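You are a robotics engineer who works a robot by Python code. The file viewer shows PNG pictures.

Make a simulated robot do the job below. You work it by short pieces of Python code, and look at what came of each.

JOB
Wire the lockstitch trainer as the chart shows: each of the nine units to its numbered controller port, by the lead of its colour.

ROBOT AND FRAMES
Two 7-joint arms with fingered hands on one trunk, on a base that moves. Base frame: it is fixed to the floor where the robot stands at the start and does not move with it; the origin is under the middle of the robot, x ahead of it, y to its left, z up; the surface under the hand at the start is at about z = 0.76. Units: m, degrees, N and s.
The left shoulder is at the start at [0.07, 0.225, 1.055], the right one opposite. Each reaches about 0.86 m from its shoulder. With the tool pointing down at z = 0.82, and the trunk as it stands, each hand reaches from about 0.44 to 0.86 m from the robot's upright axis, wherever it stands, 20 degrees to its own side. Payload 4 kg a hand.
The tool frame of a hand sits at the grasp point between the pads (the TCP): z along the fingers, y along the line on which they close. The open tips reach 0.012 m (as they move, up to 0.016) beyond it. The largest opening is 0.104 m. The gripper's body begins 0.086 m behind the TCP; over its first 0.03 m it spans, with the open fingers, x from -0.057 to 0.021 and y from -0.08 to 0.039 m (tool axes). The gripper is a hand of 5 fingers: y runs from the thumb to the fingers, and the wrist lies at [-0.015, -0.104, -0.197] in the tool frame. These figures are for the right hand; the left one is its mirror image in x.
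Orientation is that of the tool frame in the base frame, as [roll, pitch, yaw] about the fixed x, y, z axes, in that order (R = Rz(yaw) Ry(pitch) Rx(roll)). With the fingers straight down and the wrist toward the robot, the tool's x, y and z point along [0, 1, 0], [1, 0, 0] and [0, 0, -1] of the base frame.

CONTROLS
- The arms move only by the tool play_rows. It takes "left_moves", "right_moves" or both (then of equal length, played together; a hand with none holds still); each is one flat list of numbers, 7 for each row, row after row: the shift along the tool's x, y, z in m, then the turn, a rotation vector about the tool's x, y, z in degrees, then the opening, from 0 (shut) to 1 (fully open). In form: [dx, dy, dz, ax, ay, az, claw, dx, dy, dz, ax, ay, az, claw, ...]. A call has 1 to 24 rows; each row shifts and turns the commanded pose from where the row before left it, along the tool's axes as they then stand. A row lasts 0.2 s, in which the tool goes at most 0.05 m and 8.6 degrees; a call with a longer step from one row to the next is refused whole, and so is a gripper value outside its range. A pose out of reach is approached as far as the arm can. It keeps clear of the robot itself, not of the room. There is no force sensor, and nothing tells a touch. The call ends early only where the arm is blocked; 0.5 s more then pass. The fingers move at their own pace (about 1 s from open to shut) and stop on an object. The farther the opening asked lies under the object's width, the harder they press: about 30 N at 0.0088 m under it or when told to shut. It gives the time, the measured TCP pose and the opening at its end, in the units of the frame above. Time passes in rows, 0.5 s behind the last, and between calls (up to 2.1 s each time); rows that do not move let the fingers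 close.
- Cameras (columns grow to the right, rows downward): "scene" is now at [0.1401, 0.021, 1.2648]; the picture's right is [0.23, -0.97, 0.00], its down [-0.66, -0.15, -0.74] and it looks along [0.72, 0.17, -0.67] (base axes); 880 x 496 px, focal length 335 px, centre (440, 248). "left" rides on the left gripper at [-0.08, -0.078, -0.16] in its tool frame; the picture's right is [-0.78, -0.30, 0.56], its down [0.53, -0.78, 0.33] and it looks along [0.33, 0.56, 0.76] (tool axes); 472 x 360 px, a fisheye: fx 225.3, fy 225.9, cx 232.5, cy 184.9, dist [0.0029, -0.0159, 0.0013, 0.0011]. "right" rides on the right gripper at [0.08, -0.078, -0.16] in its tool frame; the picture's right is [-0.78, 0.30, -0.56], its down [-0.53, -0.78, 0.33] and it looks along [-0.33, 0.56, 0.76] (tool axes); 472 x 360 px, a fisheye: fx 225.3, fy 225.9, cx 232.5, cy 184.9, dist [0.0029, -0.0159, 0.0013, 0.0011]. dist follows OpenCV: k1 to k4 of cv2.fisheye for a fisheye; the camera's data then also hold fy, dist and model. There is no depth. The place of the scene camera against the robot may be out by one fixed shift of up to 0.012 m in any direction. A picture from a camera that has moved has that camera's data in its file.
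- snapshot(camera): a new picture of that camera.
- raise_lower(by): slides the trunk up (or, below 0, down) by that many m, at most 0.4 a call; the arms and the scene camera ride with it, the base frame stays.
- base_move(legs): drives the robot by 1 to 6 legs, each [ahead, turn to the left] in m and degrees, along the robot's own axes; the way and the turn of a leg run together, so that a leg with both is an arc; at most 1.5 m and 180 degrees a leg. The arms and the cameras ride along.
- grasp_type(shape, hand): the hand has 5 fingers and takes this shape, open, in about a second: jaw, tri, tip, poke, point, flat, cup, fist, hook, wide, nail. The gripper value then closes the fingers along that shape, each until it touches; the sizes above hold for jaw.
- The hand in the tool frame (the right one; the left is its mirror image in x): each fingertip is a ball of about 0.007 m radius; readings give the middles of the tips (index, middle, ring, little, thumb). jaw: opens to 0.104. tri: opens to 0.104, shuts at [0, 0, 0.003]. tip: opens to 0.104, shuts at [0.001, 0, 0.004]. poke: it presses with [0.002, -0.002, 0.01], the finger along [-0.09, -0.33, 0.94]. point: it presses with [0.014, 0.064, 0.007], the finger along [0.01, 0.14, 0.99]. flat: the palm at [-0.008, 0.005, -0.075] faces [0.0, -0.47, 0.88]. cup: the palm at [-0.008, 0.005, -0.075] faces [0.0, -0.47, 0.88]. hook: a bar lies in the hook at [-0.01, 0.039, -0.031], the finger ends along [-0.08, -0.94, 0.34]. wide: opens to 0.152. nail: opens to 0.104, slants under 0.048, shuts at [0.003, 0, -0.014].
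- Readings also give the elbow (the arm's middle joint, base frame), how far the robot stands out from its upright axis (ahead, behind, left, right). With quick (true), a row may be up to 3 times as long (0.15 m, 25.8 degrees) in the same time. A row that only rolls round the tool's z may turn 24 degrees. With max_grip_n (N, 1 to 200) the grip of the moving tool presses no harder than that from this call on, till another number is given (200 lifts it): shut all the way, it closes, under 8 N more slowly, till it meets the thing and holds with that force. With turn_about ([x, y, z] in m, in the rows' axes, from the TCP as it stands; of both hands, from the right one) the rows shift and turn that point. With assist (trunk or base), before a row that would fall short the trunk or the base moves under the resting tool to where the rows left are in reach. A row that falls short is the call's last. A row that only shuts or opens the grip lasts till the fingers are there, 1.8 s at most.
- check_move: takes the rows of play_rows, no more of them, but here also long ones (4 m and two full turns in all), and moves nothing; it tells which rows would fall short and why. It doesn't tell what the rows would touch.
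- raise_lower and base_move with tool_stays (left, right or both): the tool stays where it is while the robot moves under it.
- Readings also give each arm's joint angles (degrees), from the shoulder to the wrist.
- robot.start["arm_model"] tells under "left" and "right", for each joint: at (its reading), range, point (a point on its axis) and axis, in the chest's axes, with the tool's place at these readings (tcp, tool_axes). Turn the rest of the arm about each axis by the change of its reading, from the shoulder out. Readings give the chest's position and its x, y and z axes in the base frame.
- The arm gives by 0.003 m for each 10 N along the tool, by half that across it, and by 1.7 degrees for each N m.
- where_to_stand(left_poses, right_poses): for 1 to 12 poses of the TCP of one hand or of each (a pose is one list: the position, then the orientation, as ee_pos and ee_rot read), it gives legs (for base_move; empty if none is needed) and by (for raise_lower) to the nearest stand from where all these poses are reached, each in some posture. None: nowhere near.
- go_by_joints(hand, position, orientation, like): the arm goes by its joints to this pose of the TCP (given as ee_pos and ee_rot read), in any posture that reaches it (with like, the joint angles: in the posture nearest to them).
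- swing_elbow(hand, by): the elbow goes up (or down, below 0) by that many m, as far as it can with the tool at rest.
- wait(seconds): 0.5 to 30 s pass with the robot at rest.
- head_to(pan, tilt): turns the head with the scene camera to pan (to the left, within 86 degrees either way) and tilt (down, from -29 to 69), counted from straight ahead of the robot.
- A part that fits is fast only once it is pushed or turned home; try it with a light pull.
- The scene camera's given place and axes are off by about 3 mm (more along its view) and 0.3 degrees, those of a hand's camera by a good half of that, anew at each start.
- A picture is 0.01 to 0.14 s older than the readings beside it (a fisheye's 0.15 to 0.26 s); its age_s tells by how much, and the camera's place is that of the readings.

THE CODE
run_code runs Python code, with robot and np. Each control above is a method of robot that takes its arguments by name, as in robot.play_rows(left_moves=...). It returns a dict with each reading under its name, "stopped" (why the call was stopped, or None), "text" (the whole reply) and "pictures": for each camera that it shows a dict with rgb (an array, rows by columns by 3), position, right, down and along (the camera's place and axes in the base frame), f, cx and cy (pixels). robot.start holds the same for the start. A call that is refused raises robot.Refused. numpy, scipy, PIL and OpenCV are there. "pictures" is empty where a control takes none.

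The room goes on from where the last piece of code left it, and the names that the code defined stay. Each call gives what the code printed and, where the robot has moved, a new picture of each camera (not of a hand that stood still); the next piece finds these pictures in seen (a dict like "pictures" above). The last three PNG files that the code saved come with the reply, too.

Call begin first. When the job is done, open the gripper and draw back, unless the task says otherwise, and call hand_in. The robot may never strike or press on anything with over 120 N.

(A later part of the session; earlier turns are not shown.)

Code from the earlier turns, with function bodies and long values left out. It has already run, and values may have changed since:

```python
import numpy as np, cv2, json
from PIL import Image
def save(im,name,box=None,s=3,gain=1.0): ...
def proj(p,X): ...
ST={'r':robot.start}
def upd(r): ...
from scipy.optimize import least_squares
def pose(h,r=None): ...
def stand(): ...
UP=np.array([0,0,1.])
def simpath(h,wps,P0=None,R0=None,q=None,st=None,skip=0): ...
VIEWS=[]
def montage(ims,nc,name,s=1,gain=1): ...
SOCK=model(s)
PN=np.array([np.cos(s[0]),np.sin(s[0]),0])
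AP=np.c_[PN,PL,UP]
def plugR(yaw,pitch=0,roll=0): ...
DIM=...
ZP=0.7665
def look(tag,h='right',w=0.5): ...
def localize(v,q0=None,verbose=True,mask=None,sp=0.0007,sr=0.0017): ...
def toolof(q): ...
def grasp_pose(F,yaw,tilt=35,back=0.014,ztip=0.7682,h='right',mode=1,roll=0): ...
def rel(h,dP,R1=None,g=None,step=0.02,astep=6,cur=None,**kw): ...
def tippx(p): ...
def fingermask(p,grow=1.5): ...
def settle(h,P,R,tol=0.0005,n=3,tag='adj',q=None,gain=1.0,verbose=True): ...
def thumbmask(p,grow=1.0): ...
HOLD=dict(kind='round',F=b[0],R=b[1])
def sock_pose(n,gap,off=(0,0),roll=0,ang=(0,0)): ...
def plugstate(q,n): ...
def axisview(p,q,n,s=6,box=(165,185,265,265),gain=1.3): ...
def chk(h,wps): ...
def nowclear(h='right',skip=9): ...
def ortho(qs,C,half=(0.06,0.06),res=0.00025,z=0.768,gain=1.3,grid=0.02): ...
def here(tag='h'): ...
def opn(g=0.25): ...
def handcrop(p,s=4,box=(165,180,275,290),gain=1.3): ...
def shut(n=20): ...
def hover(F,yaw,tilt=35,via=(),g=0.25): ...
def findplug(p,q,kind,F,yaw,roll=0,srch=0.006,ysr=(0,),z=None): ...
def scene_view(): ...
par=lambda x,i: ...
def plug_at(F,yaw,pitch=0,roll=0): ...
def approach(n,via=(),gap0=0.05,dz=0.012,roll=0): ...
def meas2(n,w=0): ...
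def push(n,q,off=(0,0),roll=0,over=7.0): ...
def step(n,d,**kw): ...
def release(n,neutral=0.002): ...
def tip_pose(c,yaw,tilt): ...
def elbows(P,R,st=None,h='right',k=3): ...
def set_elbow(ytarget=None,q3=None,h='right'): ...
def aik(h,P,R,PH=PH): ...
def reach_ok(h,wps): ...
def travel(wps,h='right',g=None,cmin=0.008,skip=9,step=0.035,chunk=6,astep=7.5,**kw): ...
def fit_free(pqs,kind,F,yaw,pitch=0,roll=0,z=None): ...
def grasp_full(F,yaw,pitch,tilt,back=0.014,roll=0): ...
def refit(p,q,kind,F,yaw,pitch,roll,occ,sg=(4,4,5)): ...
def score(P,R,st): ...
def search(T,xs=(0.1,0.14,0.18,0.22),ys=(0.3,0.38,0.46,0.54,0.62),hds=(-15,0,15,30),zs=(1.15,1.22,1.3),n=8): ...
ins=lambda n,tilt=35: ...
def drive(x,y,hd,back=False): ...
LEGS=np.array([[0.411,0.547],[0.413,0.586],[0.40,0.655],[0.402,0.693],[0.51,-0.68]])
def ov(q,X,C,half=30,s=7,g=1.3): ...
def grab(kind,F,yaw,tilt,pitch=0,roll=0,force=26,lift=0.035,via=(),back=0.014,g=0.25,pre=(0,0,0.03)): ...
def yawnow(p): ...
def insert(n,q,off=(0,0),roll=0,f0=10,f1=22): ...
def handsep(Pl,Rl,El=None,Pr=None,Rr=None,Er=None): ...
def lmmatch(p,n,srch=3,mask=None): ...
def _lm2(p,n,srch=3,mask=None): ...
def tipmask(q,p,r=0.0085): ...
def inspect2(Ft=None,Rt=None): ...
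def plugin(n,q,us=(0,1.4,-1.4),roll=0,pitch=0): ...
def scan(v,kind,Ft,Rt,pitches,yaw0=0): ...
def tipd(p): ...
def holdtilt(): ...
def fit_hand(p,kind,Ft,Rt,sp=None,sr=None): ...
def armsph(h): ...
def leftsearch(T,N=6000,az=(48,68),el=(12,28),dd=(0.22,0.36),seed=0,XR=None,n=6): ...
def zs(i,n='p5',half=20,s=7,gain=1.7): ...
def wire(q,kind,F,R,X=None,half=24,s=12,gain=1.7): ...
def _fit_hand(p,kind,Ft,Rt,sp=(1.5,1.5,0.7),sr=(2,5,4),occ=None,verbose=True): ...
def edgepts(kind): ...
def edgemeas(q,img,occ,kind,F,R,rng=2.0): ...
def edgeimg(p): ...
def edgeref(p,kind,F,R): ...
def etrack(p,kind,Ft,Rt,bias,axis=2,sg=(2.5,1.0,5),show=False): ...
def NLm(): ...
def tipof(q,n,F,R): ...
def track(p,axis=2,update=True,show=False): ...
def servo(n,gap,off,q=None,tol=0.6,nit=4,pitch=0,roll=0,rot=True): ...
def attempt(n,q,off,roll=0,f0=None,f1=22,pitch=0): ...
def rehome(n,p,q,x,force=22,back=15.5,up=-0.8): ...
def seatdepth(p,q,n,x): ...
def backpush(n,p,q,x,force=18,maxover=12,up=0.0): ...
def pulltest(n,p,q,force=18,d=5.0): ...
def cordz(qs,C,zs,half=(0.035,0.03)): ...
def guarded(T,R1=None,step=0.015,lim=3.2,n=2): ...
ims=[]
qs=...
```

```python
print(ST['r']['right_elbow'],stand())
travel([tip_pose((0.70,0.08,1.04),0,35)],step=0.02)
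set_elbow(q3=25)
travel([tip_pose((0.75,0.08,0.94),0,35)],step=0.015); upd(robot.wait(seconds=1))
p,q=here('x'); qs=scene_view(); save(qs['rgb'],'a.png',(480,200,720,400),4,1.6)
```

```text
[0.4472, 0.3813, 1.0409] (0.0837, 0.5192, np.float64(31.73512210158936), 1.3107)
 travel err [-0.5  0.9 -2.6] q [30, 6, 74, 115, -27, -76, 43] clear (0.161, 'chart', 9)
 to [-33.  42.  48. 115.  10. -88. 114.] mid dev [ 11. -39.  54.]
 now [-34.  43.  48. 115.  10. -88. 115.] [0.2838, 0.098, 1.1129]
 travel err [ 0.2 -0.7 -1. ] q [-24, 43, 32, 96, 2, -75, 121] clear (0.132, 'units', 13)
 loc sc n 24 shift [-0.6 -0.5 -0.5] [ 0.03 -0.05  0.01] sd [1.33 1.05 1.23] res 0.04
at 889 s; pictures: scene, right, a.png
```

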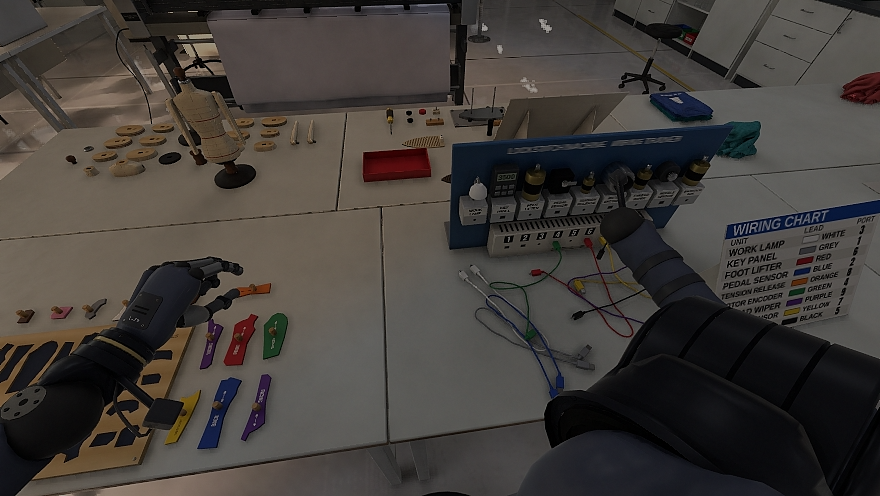

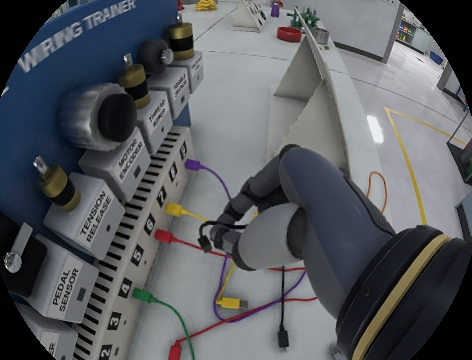

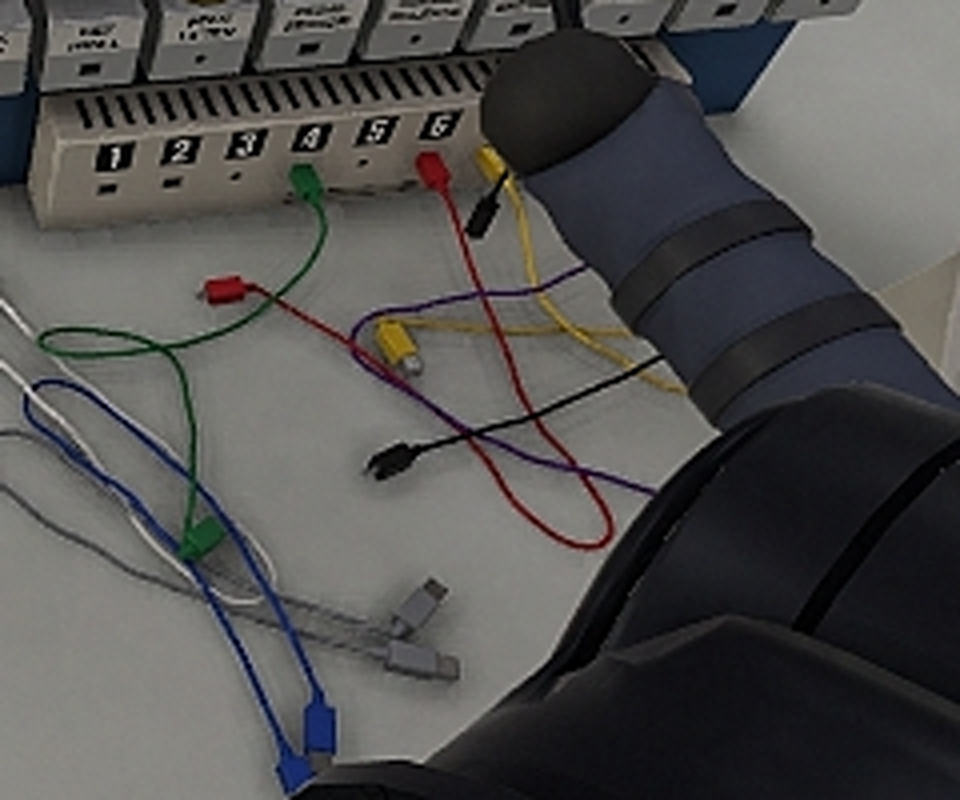

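```python
def tri(obs,X0=(0.75,0.1,0.8)):
    o=least_squares(lambda X:np.concatenate([proj(q,X)-u for q,u in obs]),X0); return o.x,np.round(o.fun,1)
save(p['rgb'],'a.png',(180,210,240,270),10,1.6)
print(tri([(qs,np.array([480+482/4,200+218/4])),(q,np.array([204,242]))])); print(pose('right')[0])
```

```text
(array([0.7862, 0.0597, 0.8265]), array([ 0.1,  0. , -0. ,  0. ]))
[0.7479 0.0788 0.9417]
at 889 s; pictures: a.png
```

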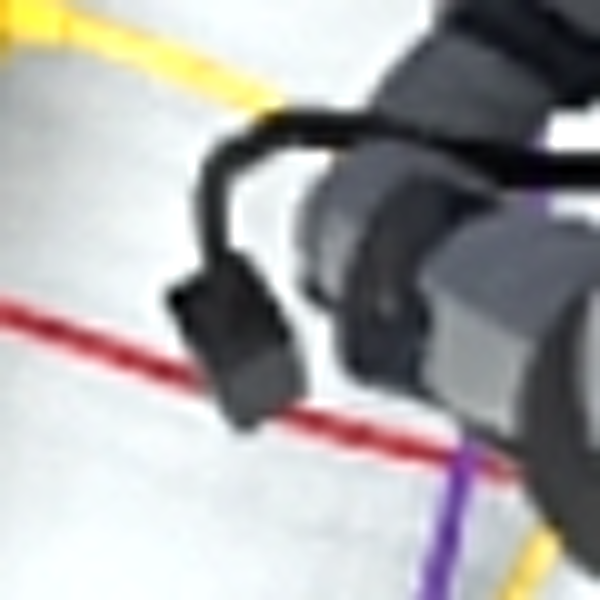

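```python
travel([tip_pose((0.785,0.135,0.94),0,35)],step=0.01); upd(robot.wait(seconds=1.5))
travel([tip_pose((0.785,0.135,0.895),0,35),tip_pose((0.74,0.125,0.862),0,35),tip_pose((0.70,0.115,0.815),0,35)],step=0.008)
p,q=here('x'); qs=scene_view(); save(qs['rgb'],'a.png',(480,200,720,400),4,1.6)
```

```text
travel err [ 1.3  0.  -0.2] q [-12, 45, 20, 93, -1, -80, 124] clear (0.099, 'units', 13)
 travel err [-0.9  1.1  0.2] q [-24, 34, 18, 89, -11, -65, 136] clear (0.079, 'table', 9)
 loc sc n 30 shift [-0.6 -0.6 -0.6] [ 0.03 -0.05  0.  ] sd [1.21 0.97 1.15] res 0.05
at 900 s; pictures: scene, right, a.png
```

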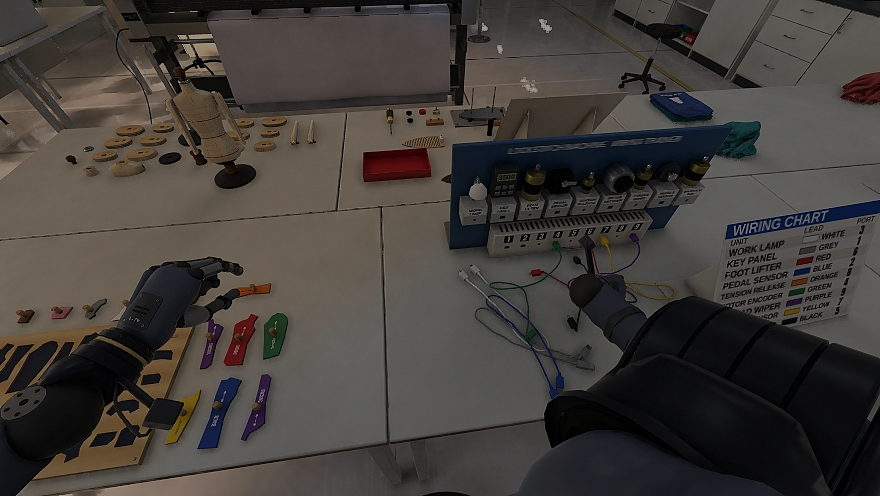

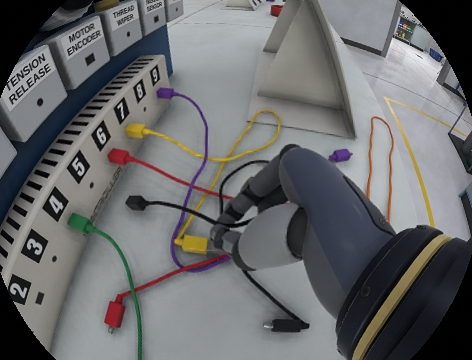

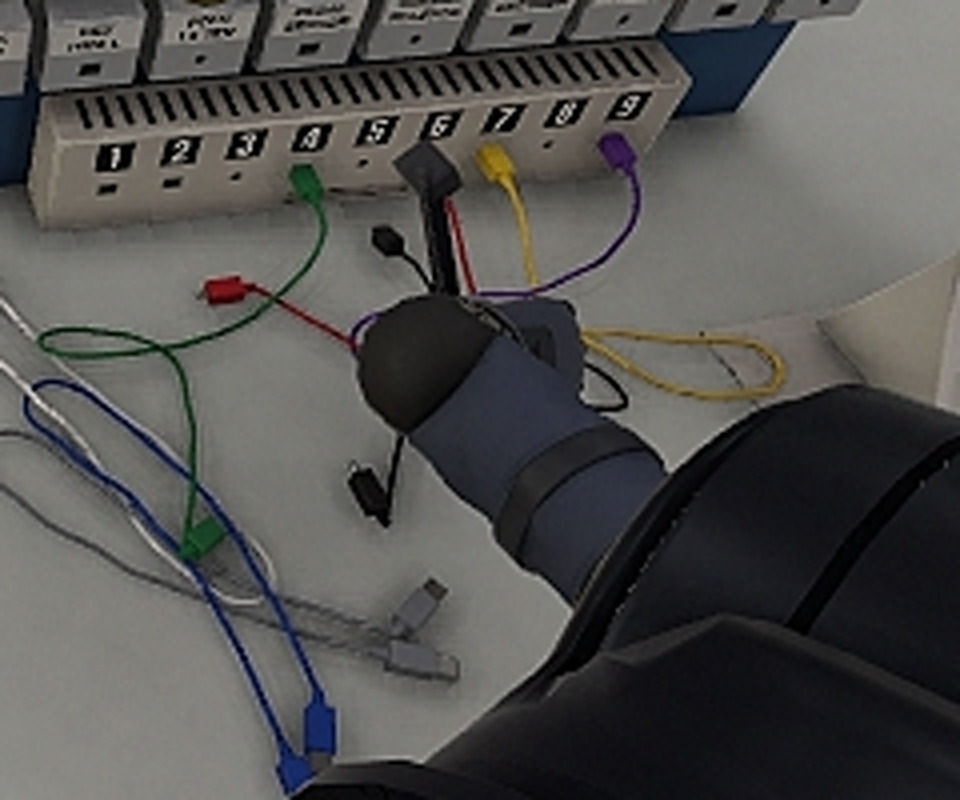

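```python
travel([tip_pose((0.682,0.11,0.795),0,35)],step=0.007)
opn(0.25); upd(robot.wait(seconds=0.7))
travel([tip_pose((0.682,0.11,0.86),0,35)],step=0.015)
p1,q1=here('x')
travel([tip_pose((0.755,0.125,0.84),0,35)],step=0.02)
p,q=here('x'); qs=scene_view(); save(qs['rgb'],'a.png',(480,200,720,400),4,1.6)
Image.fromarray(np.hstack([ortho([qq],(0.75,0.11),(0.12,0.09),0.0003) for qq in (q1,q)])).save('b.png')
```

```text
travel err [ 0.6  0.  -0.4] q [-26, 32, 18, 88, -14, -62, 138] clear (0.058, 'table', 9)
 travel err [-1.4  0.2  0.8] q [-32, 36, 24, 100, -7, -70, 134] clear (0.124, 'table', 9)
 travel err [ 1.5 -1.7 -0.3] q [-15, 38, 16, 84, -8, -67, 132] clear (0.103, 'table', 9)
 loc sc n 28 shift [-0.4 -0.6 -0.5] [ 0.04 -0.05 -0.  ] sd [1.24 0.99 1.15] res 0.04
at 907 s; pictures: scene, right, a.png, b.png
```

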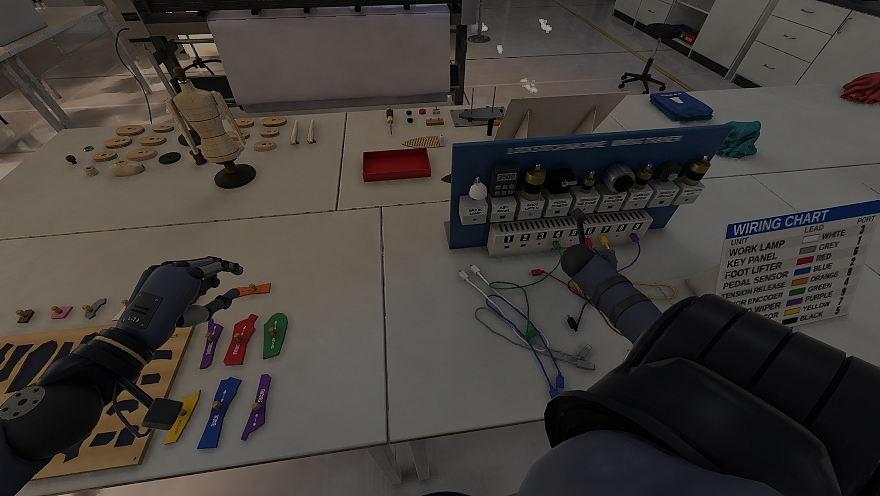

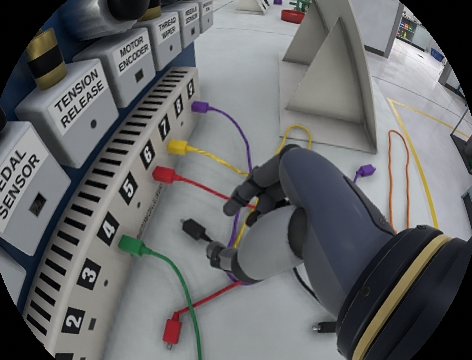

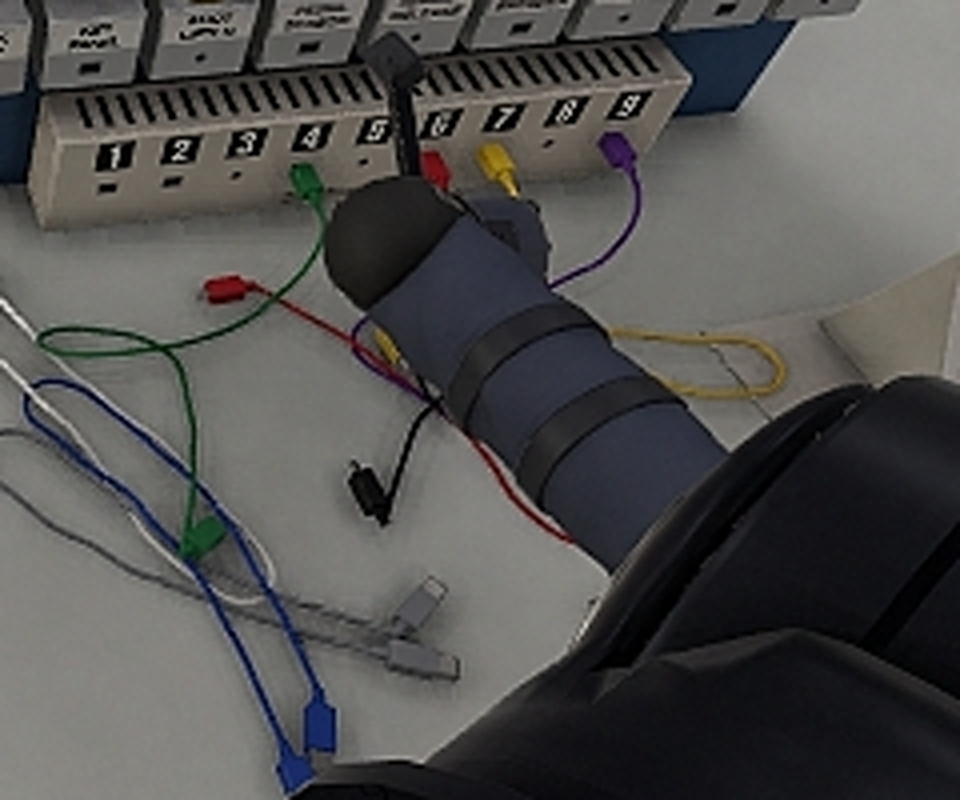

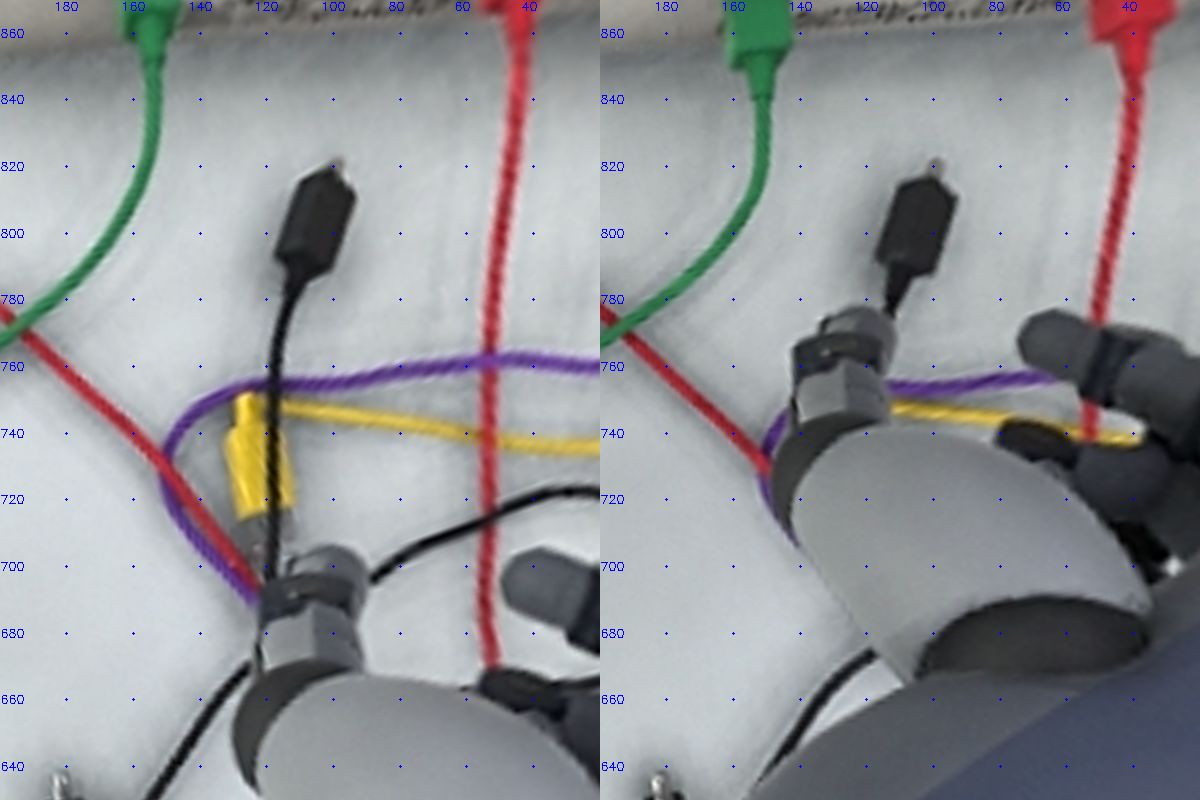

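```python
ims=[]
for rl in (-30,0,30,60,90):
    x,im2=fit_free([(p1,q1),(p,q)],'round',(0.815,0.101),-20,0,rl); ims+=im2[1:]
montage(ims,5,'a.png')
```

```text
free fit [813.2 102.2 768.9 -18.8   5.4 -49.9] sd [0.2 0.1 0.3 0.4 0.9 1.4] rms 1.16
 free fit [812.8 102.1 769.5 -20.    7.1  29.6] sd [0.2 0.2 0.3 0.3 0.7 1.2] rms 0.99
 free fit [812.9 102.  769.4 -19.9   6.5  31.5] sd [0.2 0.2 0.3 0.3 0.9 1.2] rms 0.98
 free fit [812.8 102.2 770.  -19.8   5.3  32.2] sd [0.1 0.1 0.3 0.4 0.8 1.5] rms 1.0
 free fit [812.8 102.2 768.8 -19.7   7.6 126.5] sd [0.2 0.1 0.3 0.3 0.9 1. ] rms 1.17
at 907 s; pictures: a.png
```

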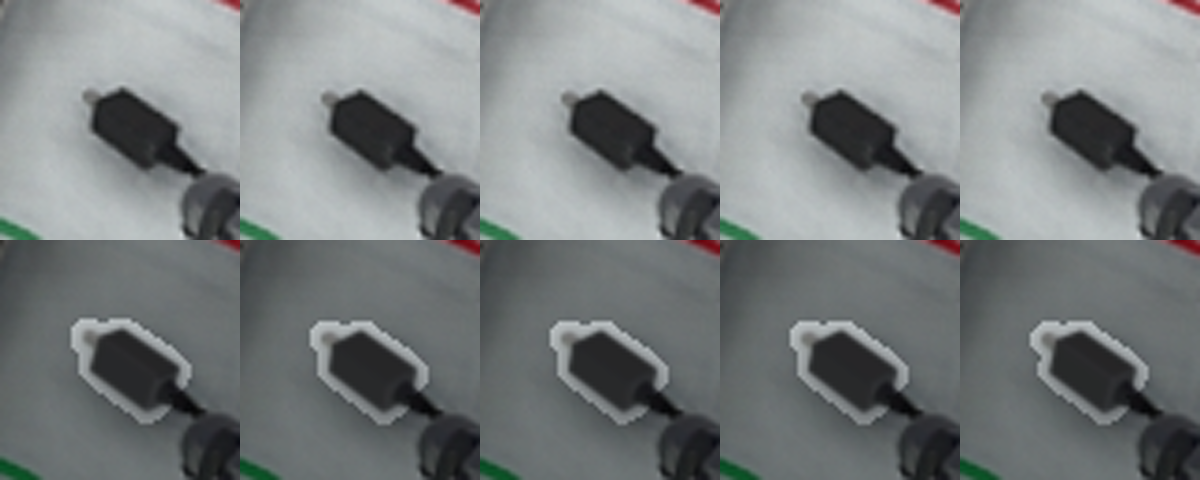

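```python
F=np.array([0.8129,0.102,0.7694]); yaw=-19.9
Rp=plugR(yaw,6.5,31); cen=F-Rp[:,0]*0.014; print(cen)
P,R=tip_pose(np.r_[cen[:2],0.770],yaw,38)
travel([(P+np.array([-0.012,0,0.03]),R),(P+UP*0.012,R)],step=0.02,g=0.26); p,q=here()
q=settle('right',P,R,q=q,tol=0.001,n=2,verbose=False); i0=handcrop(VIEWS[-1],4)
shut(14); p,q=here('closed'); i1=handcrop(p,4)
montage([i0,i1],2,'a.png')
for rl in (0,20): x,ims=fit_free([(p,q)],'round',F[:2],yaw,3,rl,z=0.768)
```

```text
[0.7998 0.1067 0.771 ]
 travel err [ 1.   0.9 -0.9] q [11, 33, 9, 50, -22, -66, 148] clear (0.038, 'units', 13)
 shut w 0.0071 tips [0.0043 0.0111 0.0045] [ 0.0001 -0.012   0.0029]
 free fit [813.1 102.8 767.8 -18.4   5.9   2.6] sd [0.2 0.6 1.1 0.8 1.6 2. ] rms 1.08
 free fit [813.1 103.  768.3 -18.5   6.5   3.8] sd [0.3 0.6 1.1 0.8 1.5 1.6] rms 1.1
at 914 s; pictures: scene, right, a.png
```

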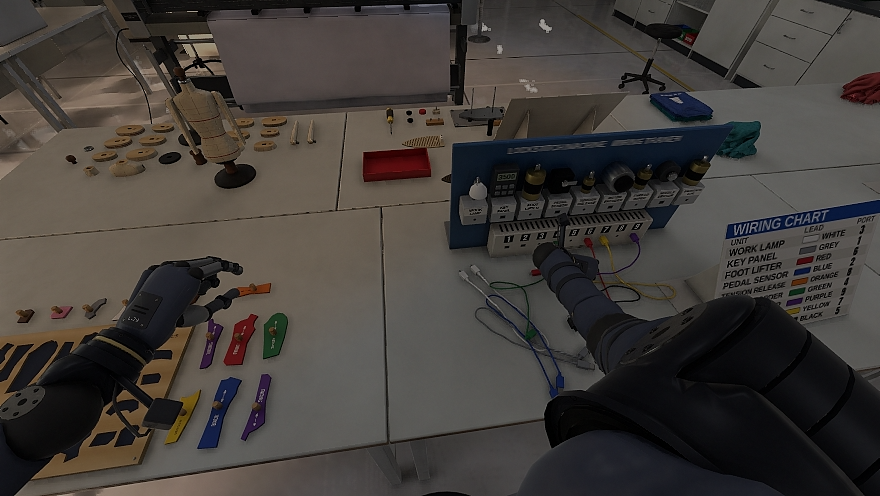

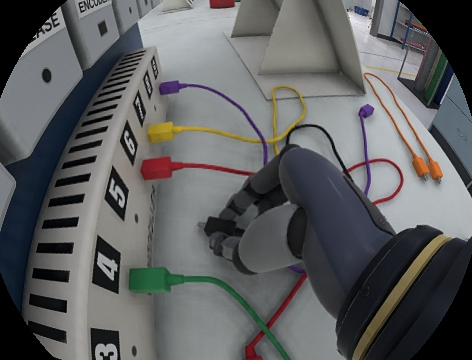

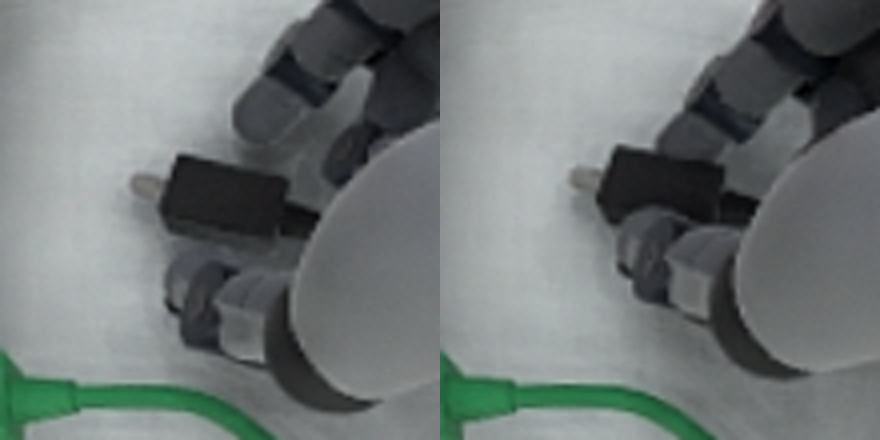

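```python
def liftref(kind,F,yaw,pitch=0,roll=0,lift=0.03):
    p,q=here('closed'); Pt,Rt=toolof(q); occ=fingermask(p) if HOLD.get('dark') else thumbmask(p)
    F1,y1,im1=refit(p,q,kind,F,yaw,pitch,roll,occ,(3,3,3))
    HOLD.update(kind=kind,F=Rt.T@(F1-Pt),R=Rt.T@plugR(y1,pitch,roll)); t=np.array(p['tips']); print(' tips rel. plug',np.round((t[[0,4]]-HOLD['F'])@HOLD['R']*1000,1).tolist())
    rel('right',UP*lift,step=0.009); p,q=here('lift')
    c=_fit_hand(p,kind,HOLD['F'],HOLD['R'],(1.5,1.0,0.12),(0.5,0.3,3)); HOLD.update(F=c[0],R=c[1],Fr=c[0],Rr=c[1],bias=edgeref(p,kind,c[0],c[1])); HOLD['d']=tipd(p)
    F_,R_,inf,im=track(p,show=True); print(' hold F',np.round(c[0]*1000,1),'tilt %.1f'%holdtilt(),'bias',np.round(HOLD['bias'],1),inf)
    Image.fromarray(np.hstack([im1,c[2],cv2.resize(im,(480,480))])).save('a.png'); return p,q
rel('right',-UP*0.0025,max_grip_n=12); 
p,q=liftref('round',np.array([0.8131,0.1028,ZP]),-19,lift=0.022)
```

```text
refit [813.4 101.7 -17.2] rms 1.11
 tips rel. plug [[-14.5, -12.4, 2.4], [-13.6, 12.3, 4.1]]
 in hand d [ 0.   0.5 -0.  -0.   0.2  3.9] sd [0.1 0.1 0.1 0.5 0.3 0.4] rms 1.23
 hold F [10.  -1.8 15. ] tilt 38.5 bias [-0.4 -0.4 -0.7  0.  -0.3] {'slip': [-0.0, 0.2], 'pitchup': np.float64(0.0), 'yaw': np.float64(-1.1), 'rms': 0.27, 'n': 24, 'skew': -1.1}
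at 917 s; pictures: scene, right, a.png
```

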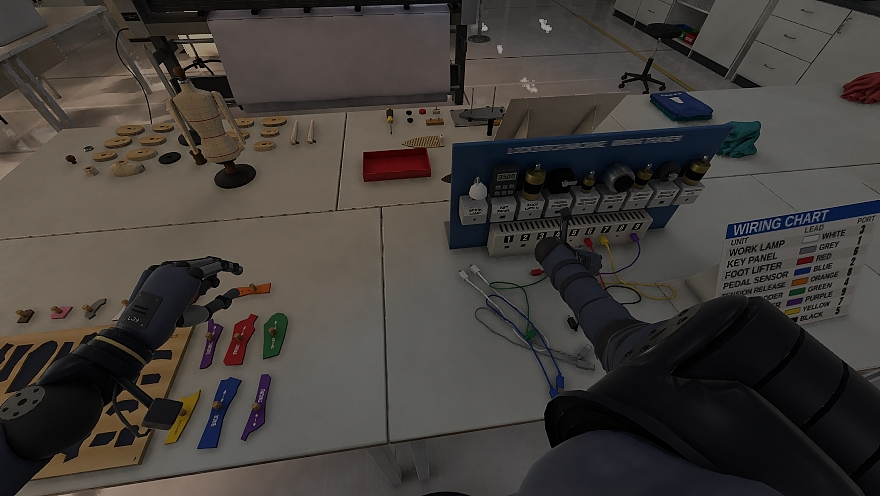

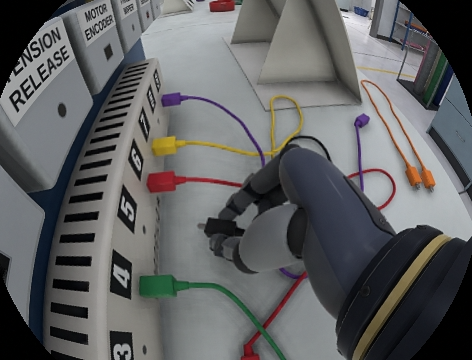

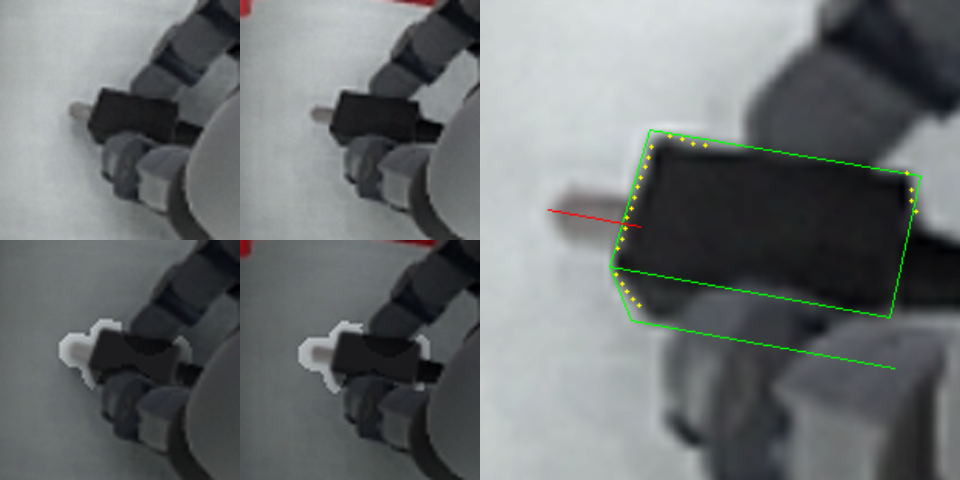

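```python
def approach(n,via=(),gap0=0.04,dz=0.012,roll=0):
    P1,R1=sock_pose(n,gap0,roll=roll); P2,R2=sock_pose(n,0.016,roll=roll); wps=list(via)+[(P1+UP*dz,R1),(P2,R2)]
    travel(wps,step=0.025,cmin=0.006)
    p,q=here('pre'); F,R,inf,im=track(p,show=True); print(inf); plugstate(q,n)
    Image.fromarray(np.hstack([axisview(p,q,n,4,(160,170,280,290)),cv2.resize(im,(480,480))])).save('a.png'); return p,q
def start(n,q,off,roll=0,pitch=0,f1=16,goal=6.0):
    f0=HOLD.get('f0',12); off=np.array(off,float)
    p,q,e=servo(n,5,off,q,1.5,2,pitch,roll); p,q,e=servo(n,2.2,off,q,0.55,4,pitch,roll,rot=False)
    F0,R0=HOLD['F'],HOLD['R']; c=e[0]; ims=[axisview(p,q,n,3)]; res='stall'; e0=e1=e; log=[]; hard=False
    gap=lambda p:(p['tips'][0][1]-p['tips'][4][1])*1000; g0=gap(p)
    for k in range(14):
        st=2.0 if not hard else 2.6
        cor=np.clip((off-(e1 if e1[0]<0 else e0)[1:])*0.6,-0.8,0.8)
        rel('right',AP@np.r_[st,cor]/1000,step=0.0015,max_grip_n=f1 if hard else f0); c+=st
        p=look('m','right',0); q=localize(p,verbose=False,mask=fingermask(p).astype(np.uint8)); F,R,inf,_=track(p); e0=tipof(q,n,F0,R0); e1=tipof(q,n,F,R)
        ims.append(axisview(p,q,n,3)); log.append('%.0f:%.1f/%.1f(%.1f,%.1f)y%.0f'%(c,e0[0],e1[0],e1[1],e1[2],inf['yaw']))
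        if not hard:
            if e1[0]>2.3: hard=True
            elif (c>4.5 and e1[0]<1.2) or c>9: res='blocked'; break
        if e1[0]>goal: res='in'; break
        if c-e0[0]>7.5 or e0[0]-e1[0]>3.5 or gap(p)<g0-4:
            res='in' if e1[0]>3.8 else 'stall'; break
    print(' ',res,' '.join(log),inf); HOLD['c']=c; HOLD['over']=c-e0[0]
    montage(ims[:1]+ims[1:][-4:],5,'c.png',0.9); return res
def letgo(n):
    rel('right',-PN*max(HOLD['over']-1,0)/1000,step=0.002); opn(0.22); p,q=here('re'); Pt,Rt=toolof(q); x=np.zeros(6); x[0]=min((Pt+Rt@HOLD['F']-SOCK[n])@PN*1000+0.5,0)
    x,im=seatdepth(p,q,n,x); x,im=seatdepth(p,q,n,x); print(' free in socket',np.round(x[:4],1)); Image.fromarray(np.hstack([axisview(p,q,n,6),cv2.resize(im,(480,480))])).save('a.png'); return p,q,x
def plugin(n,q,us=(0,1.4,-1.4),roll=0,pitch=0,finish=True):
    for u in us:
        print('try',u); res=start(n,q,[0.45*u,u] if np.isscalar(u) else u,roll,pitch)
        if res!='blocked': break
        rel('right',-PN*(HOLD['c']+6)/1000,step=0.003); p,q=here('pre')
    if res!='in': print('RESULT',n,res); return None
    p,q,x=letgo(n); NL=DIM[HOLD['kind']][3]
    if not finish or x[0]<-NL+3 or abs(x[1])>1.5 or abs(x[3])>8: print('RESULT',n,'started'); return p,q,x
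    p,q,x=backpush(n,p,q,x); ok=x[0]>-1.2 and pulltest(n,p,q); print('RESULT',n,'seated' if ok else 'CHECK'); return p,q,x
p,q=approach('p5',gap0=0.03,dz=0)
```

```text
travel err [ 0.6 -0.5 -2.6] q [2, 39, 9, 59, -14, -54, 136] clear (0.049, 'units', 13)
{'slip': [0.0, 0.1], 'pitchup': np.float64(0.0), 'yaw': np.float64(-1.7), 'rms': 0.26, 'n': 25, 'skew': -0.8}
 tip in/left/up [-15.9  -1.7  -1.9] yaw/pitch/roll [-0.6  0.1 -0.2]
at 919 s; pictures: scene, right, a.png
```

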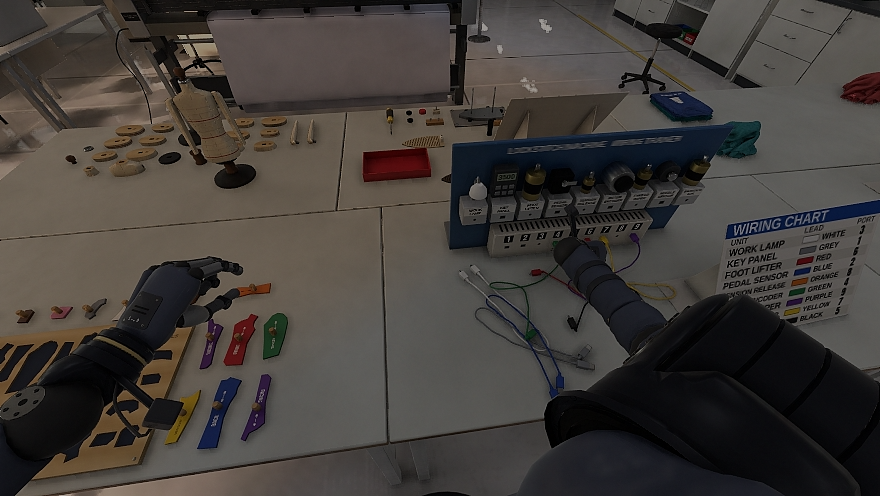

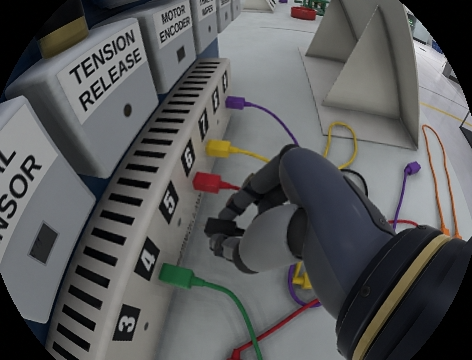

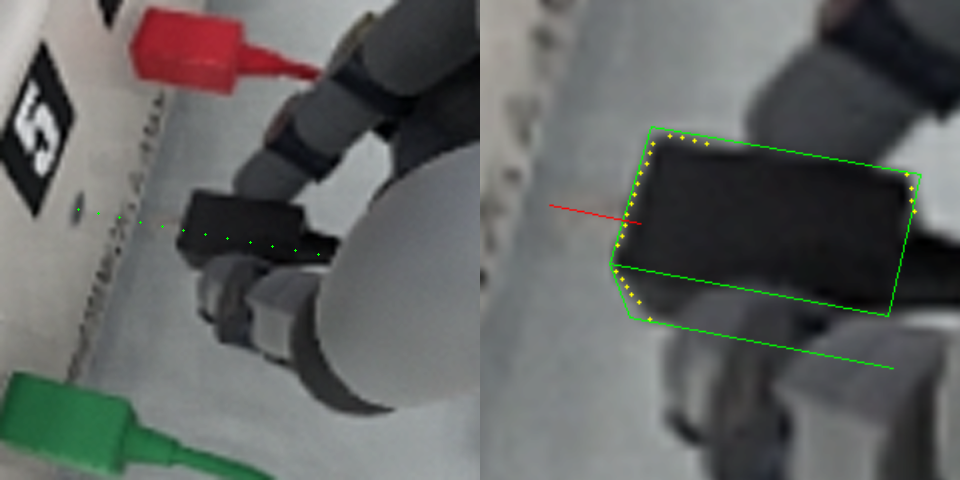

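```python
r_=plugin('p5',q,us=((-0.3,0),(0.3,1.4),(-0.9,-1.4)))
```

```text
try (-0.3, 0)
  servo tip [-5.9 -0.6 -0.3] ang 2.3 {'slip': [0.1, -0.4], 'pitchup': np.float64(0.0), 'yaw': np.float64(-3.5), 'rms': 0.35, 'n': 25, 'skew': 0.3}
  servo tip [-2.4 -0.4  0.2] ang 4.1 {'slip': [0.2, 0.1], 'pitchup': np.float64(-0.0), 'yaw': np.float64(-5.3), 'rms': 0.49, 'n': 25, 'skew': 1.1}
  in -0:-1.0/-1.0(-0.1,0.3)y-3 2:-0.0/-0.5(0.1,0.0)y-2 4:1.5/0.8(-0.3,0.6)y-2 6:3.4/2.3(-0.2,0.2)y-2 8:4.6/3.0(0.0,0.4)y-2 10:5.7/4.0(-0.7,-0.8)y-2 13:6.6/4.6(-0.4,-0.4)y-2 15:9.4/7.0(0.3,0.4)y1 {'slip': [-2.4, -1.2], 'pitchup': np.float64(0.0), 'yaw': np.float64(1.3), 'rms': 0.56, 'n': 25, 'skew': -1.6}
 free in socket [-0.7 -0.2  0.  -1.3]
 shut w 0.0001 tips [0.0005 0.0069 0.0038] [-0.0014 -0.0067  0.0035]
  cmd -31.7 hand [-33.8  -0.7  -0.4] plug [-0.5 -0.4  0.   3.3] tips [ 1.9 13.6  0.3]
  cmd -29.5 hand [-33.3  -0.9   0.1] plug [-0.4 -0.5  0.   4.1] tips [ 2.  13.9  0.9]
  cmd -27.3 hand [-33.1  -1.    0.3] plug [-0.4 -0.6  0.   4.4] tips [ 2.2 14.1  1.5]
 seated p5 body front in/left/up [ 0.3 -0.2  0.4] ang [ 3.4 -1.4  4.7] rms 1.57
 shut w 0.0111 tips [0.0004 0.0106 0.0051] [-0.0004 -0.0124  0.0014]
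 pull: before -0.5 under pull -0.5, hand -17.9 (cmd -22.0)
 seated p5 body front in/left/up [-0.6 -0.  -0. ] ang [2.  3.8 4.1] rms 1.71
RESULT p5 seated
at 952 s; pictures: scene, right, c.png, b.png, a.png
```

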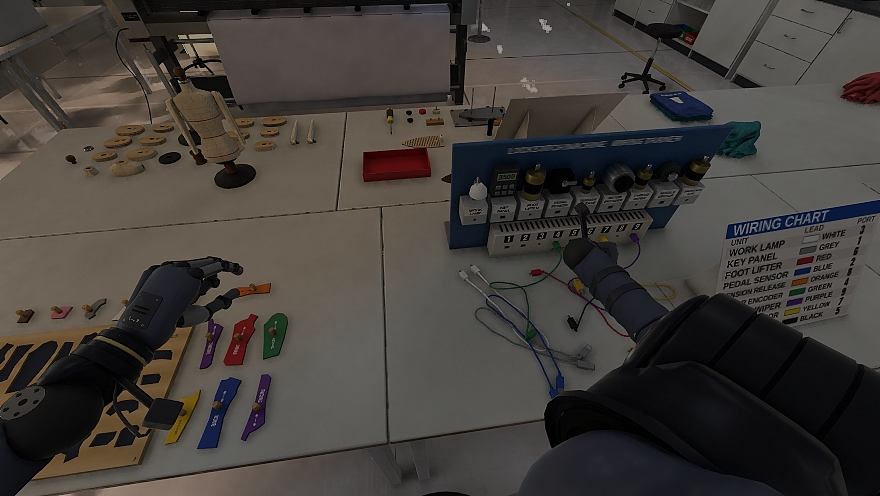

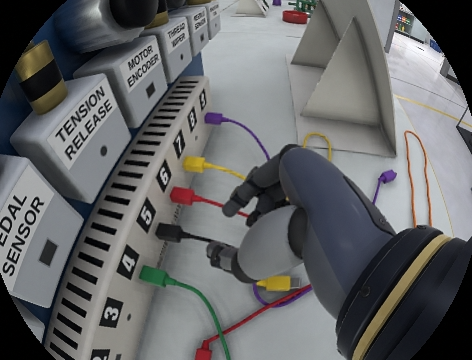

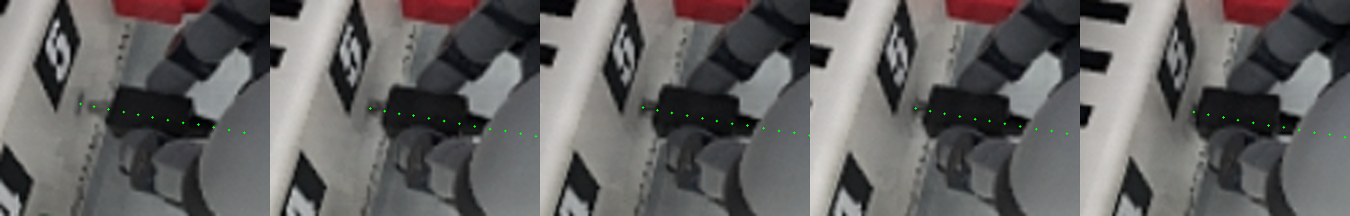

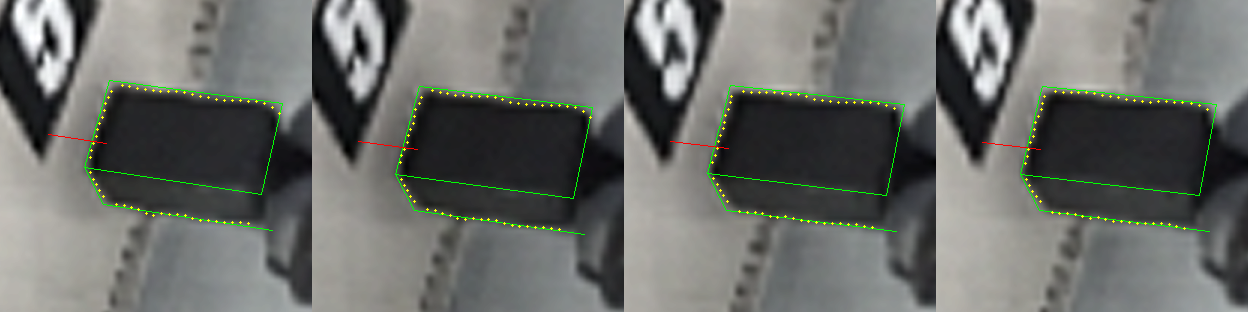

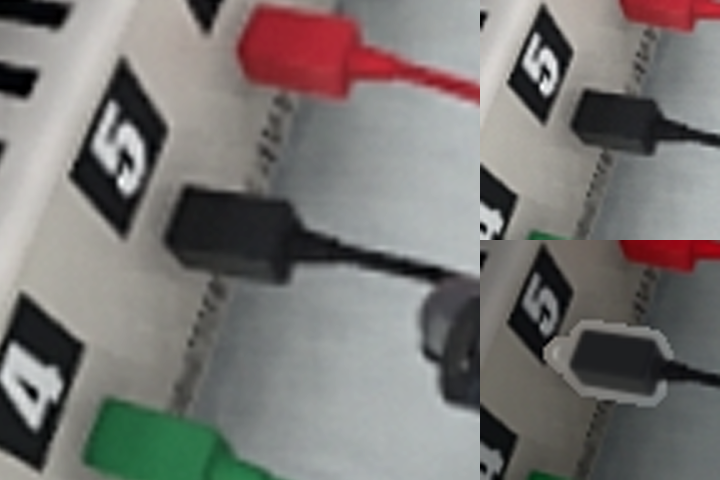

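```python
T=[ins('p8',38),ins('u9',30),ins('u7',30),ins('u5',30),grasp_pose((0.535,0.062,ZP),85,38),grasp_pose((0.635,0.18,ZP),5,35),grasp_pose((0.60,0.28,ZP),-55,35)]
search(T,xs=(0.13,0.16,0.19,0.22),ys=(0.2,0.25,0.3,0.35),hds=(5,12,19,26),zs=(1.24,1.3))
print(ST['r']['robot x, y, heading'],LEGS,pose('left')[0])
```

```text
(0.13, 0.25, 26, 1.3) [41. 45. 33. 24. 25. 24.  9.]
(0.16, 0.25, 26, 1.3) [40. 44. 31. 22. 21. 21.  9.]
(0.13, 0.3, 19, 1.3) [40. 43. 36. 26. 29. 26.  9.]
(0.16, 0.3, 26, 1.3) [45. 49. 34. 25. 22. 26.  8.]
(0.13, 0.35, 12, 1.3) [30. 29. 40. 28. 39. 29.  8.]
(0.13, 0.3, 26, 1.3) [44. 47. 36. 27. 24. 25.  8.]
(0.19, 0.3, 26, 1.3) [43. 46. 32. 24. 18. 23.  8.]
(0.13, 0.35, 19, 1.3) [38. 36. 40. 29. 32. 29.  8.]
[0.085, 0.5143, 31.8] [[ 0.411  0.547]
 [ 0.413  0.586]
 [ 0.4    0.655]
 [ 0.402  0.693]
 [ 0.51  -0.68 ]] [0.5332 0.8301 1.0998]
at 952 s; pictures: none, as the robot has not moved
```

```python
travel([tip_pose((0.74,0.14,0.90),5,35),tip_pose((0.66,0.28,1.08),5,30)],step=0.04)
Pl,Rl=pose('left'); travel([(Pl+np.array([-0.13,0.15,0.02]),Rl)],h='left',step=0.04)
drive(0.14,0.30,21,back=True)
upd(robot.head_to(pan=-35,tilt=50)); qs=scene_view()
Image.fromarray(ortho([qs],(0.64,0.10),(0.26,0.42),0.0006,grid=0.05,gain=1.3)).save('b.png')
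```

```text
travel err [-3.8  1.5 -2.7] q [-24, 77, 16, 135, 34, -115, 157] clear (0.177, 'units', 10)
 travel err [ 0.6 -0.1 -0.1] q [16, 74, -31, 112, -16, 20, 82] clear (0.371, 'table', 11)
 at [0.1372, 0.3026, 20.8] [ 0.137  0.306 20.708  1.311]
 loc sc n 21 shift [-0.9 -0.6  0.1] [0.03 0.03 0.05] sd [1.1  1.28 0.94] res 0.03
at 967 s; pictures: scene, right, left, b.png
```

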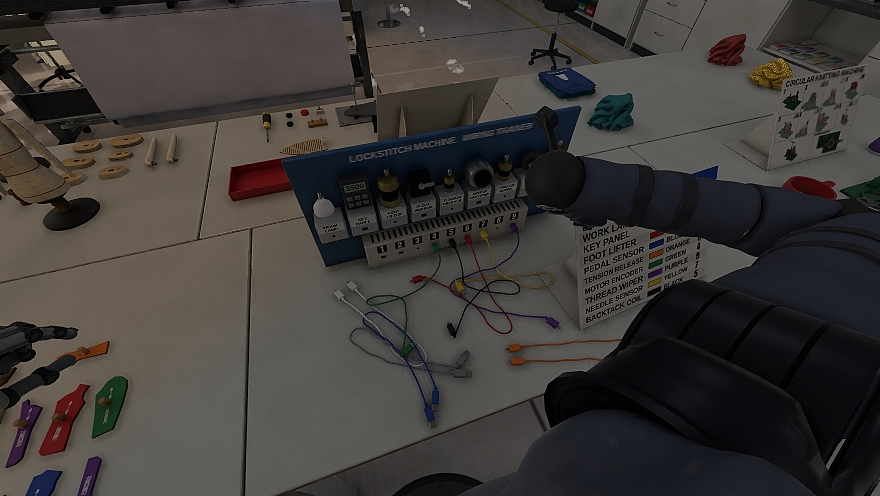

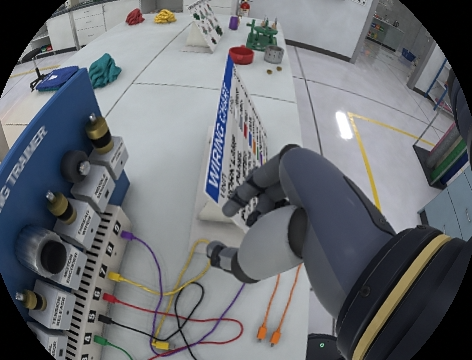

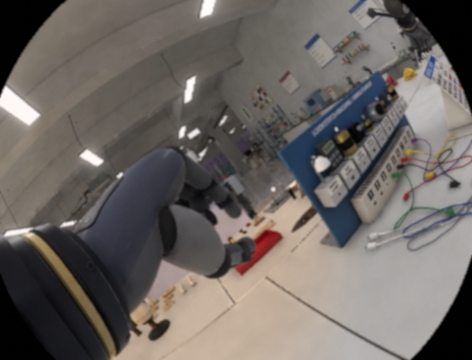

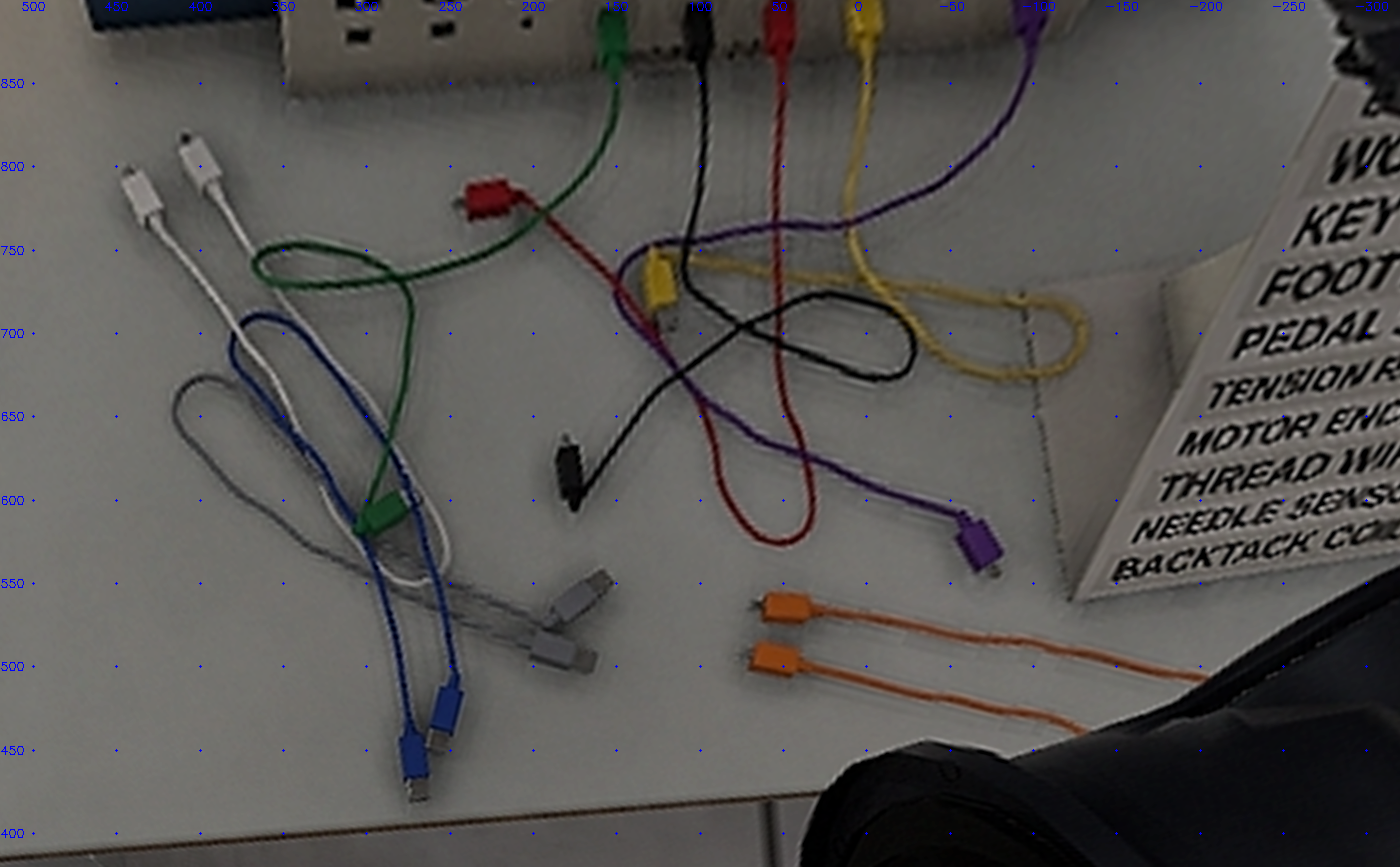

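```python
print(pose('right')[0],ST['r']['right_joint angles'],nowclear('right',0))
F=np.array([0.536,0.063,ZP]); yaw=85
P,R=grasp_pose(F,yaw,37,ztip=0.769); a=plugR(yaw)[:,0]
w=[tip_pose((0.70,0.12,1.06),5,30),tip_pose((0.66,0.16,0.95),30,30),tip_pose((0.57,0.12,0.88),70,35),(P+UP*0.035-a*0.02,R)]
print(reach_ok('right',w)); 
for i in range(1,5): print(simpath('right',w[:i]))
```

```text
[ 0.6523 -0.0386  1.082 ] [-24.5, 76.8, 15.6, 135.2, 33.1, -114.7, 156.9] (0.061, 'chart', 0)
(False, 'right hand would fall short: row 1 (row 1: joint 6, 7 at its end (1 is at the shoulder); short by 0.022 m and 1.0 degrees; another posture of the arm reaches the last pose; with assist the robot looks for a place from which the rows are in reach)\nright ')
{'ok': np.False_, 'margin': -11, 'jump': 27, 'clear': (0.076, 'chart', 0), 'q': array([  42.,   58.,  -52.,  127.,   26., -126.,  158.])}
{'ok': np.False_, 'margin': -11, 'jump': 27, 'clear': (0.076, 'chart', 0), 'q': array([ 43.,  64., -81., 130.,  11., -99., 161.])}
{'ok': np.False_, 'margin': -11, 'jump': 27, 'clear': (0.076, 'chart', 0), 'q': array([ 17.,  84., -86., 127., -36., -51., 167.])}
{'ok': np.False_, 'margin': -11, 'jump': 63, 'clear': (0.036, 'table', 0), 'q': array([-55.,  42.,  13., 101., -60.,  13., 147.])}
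at 967 s; pictures: scene
```

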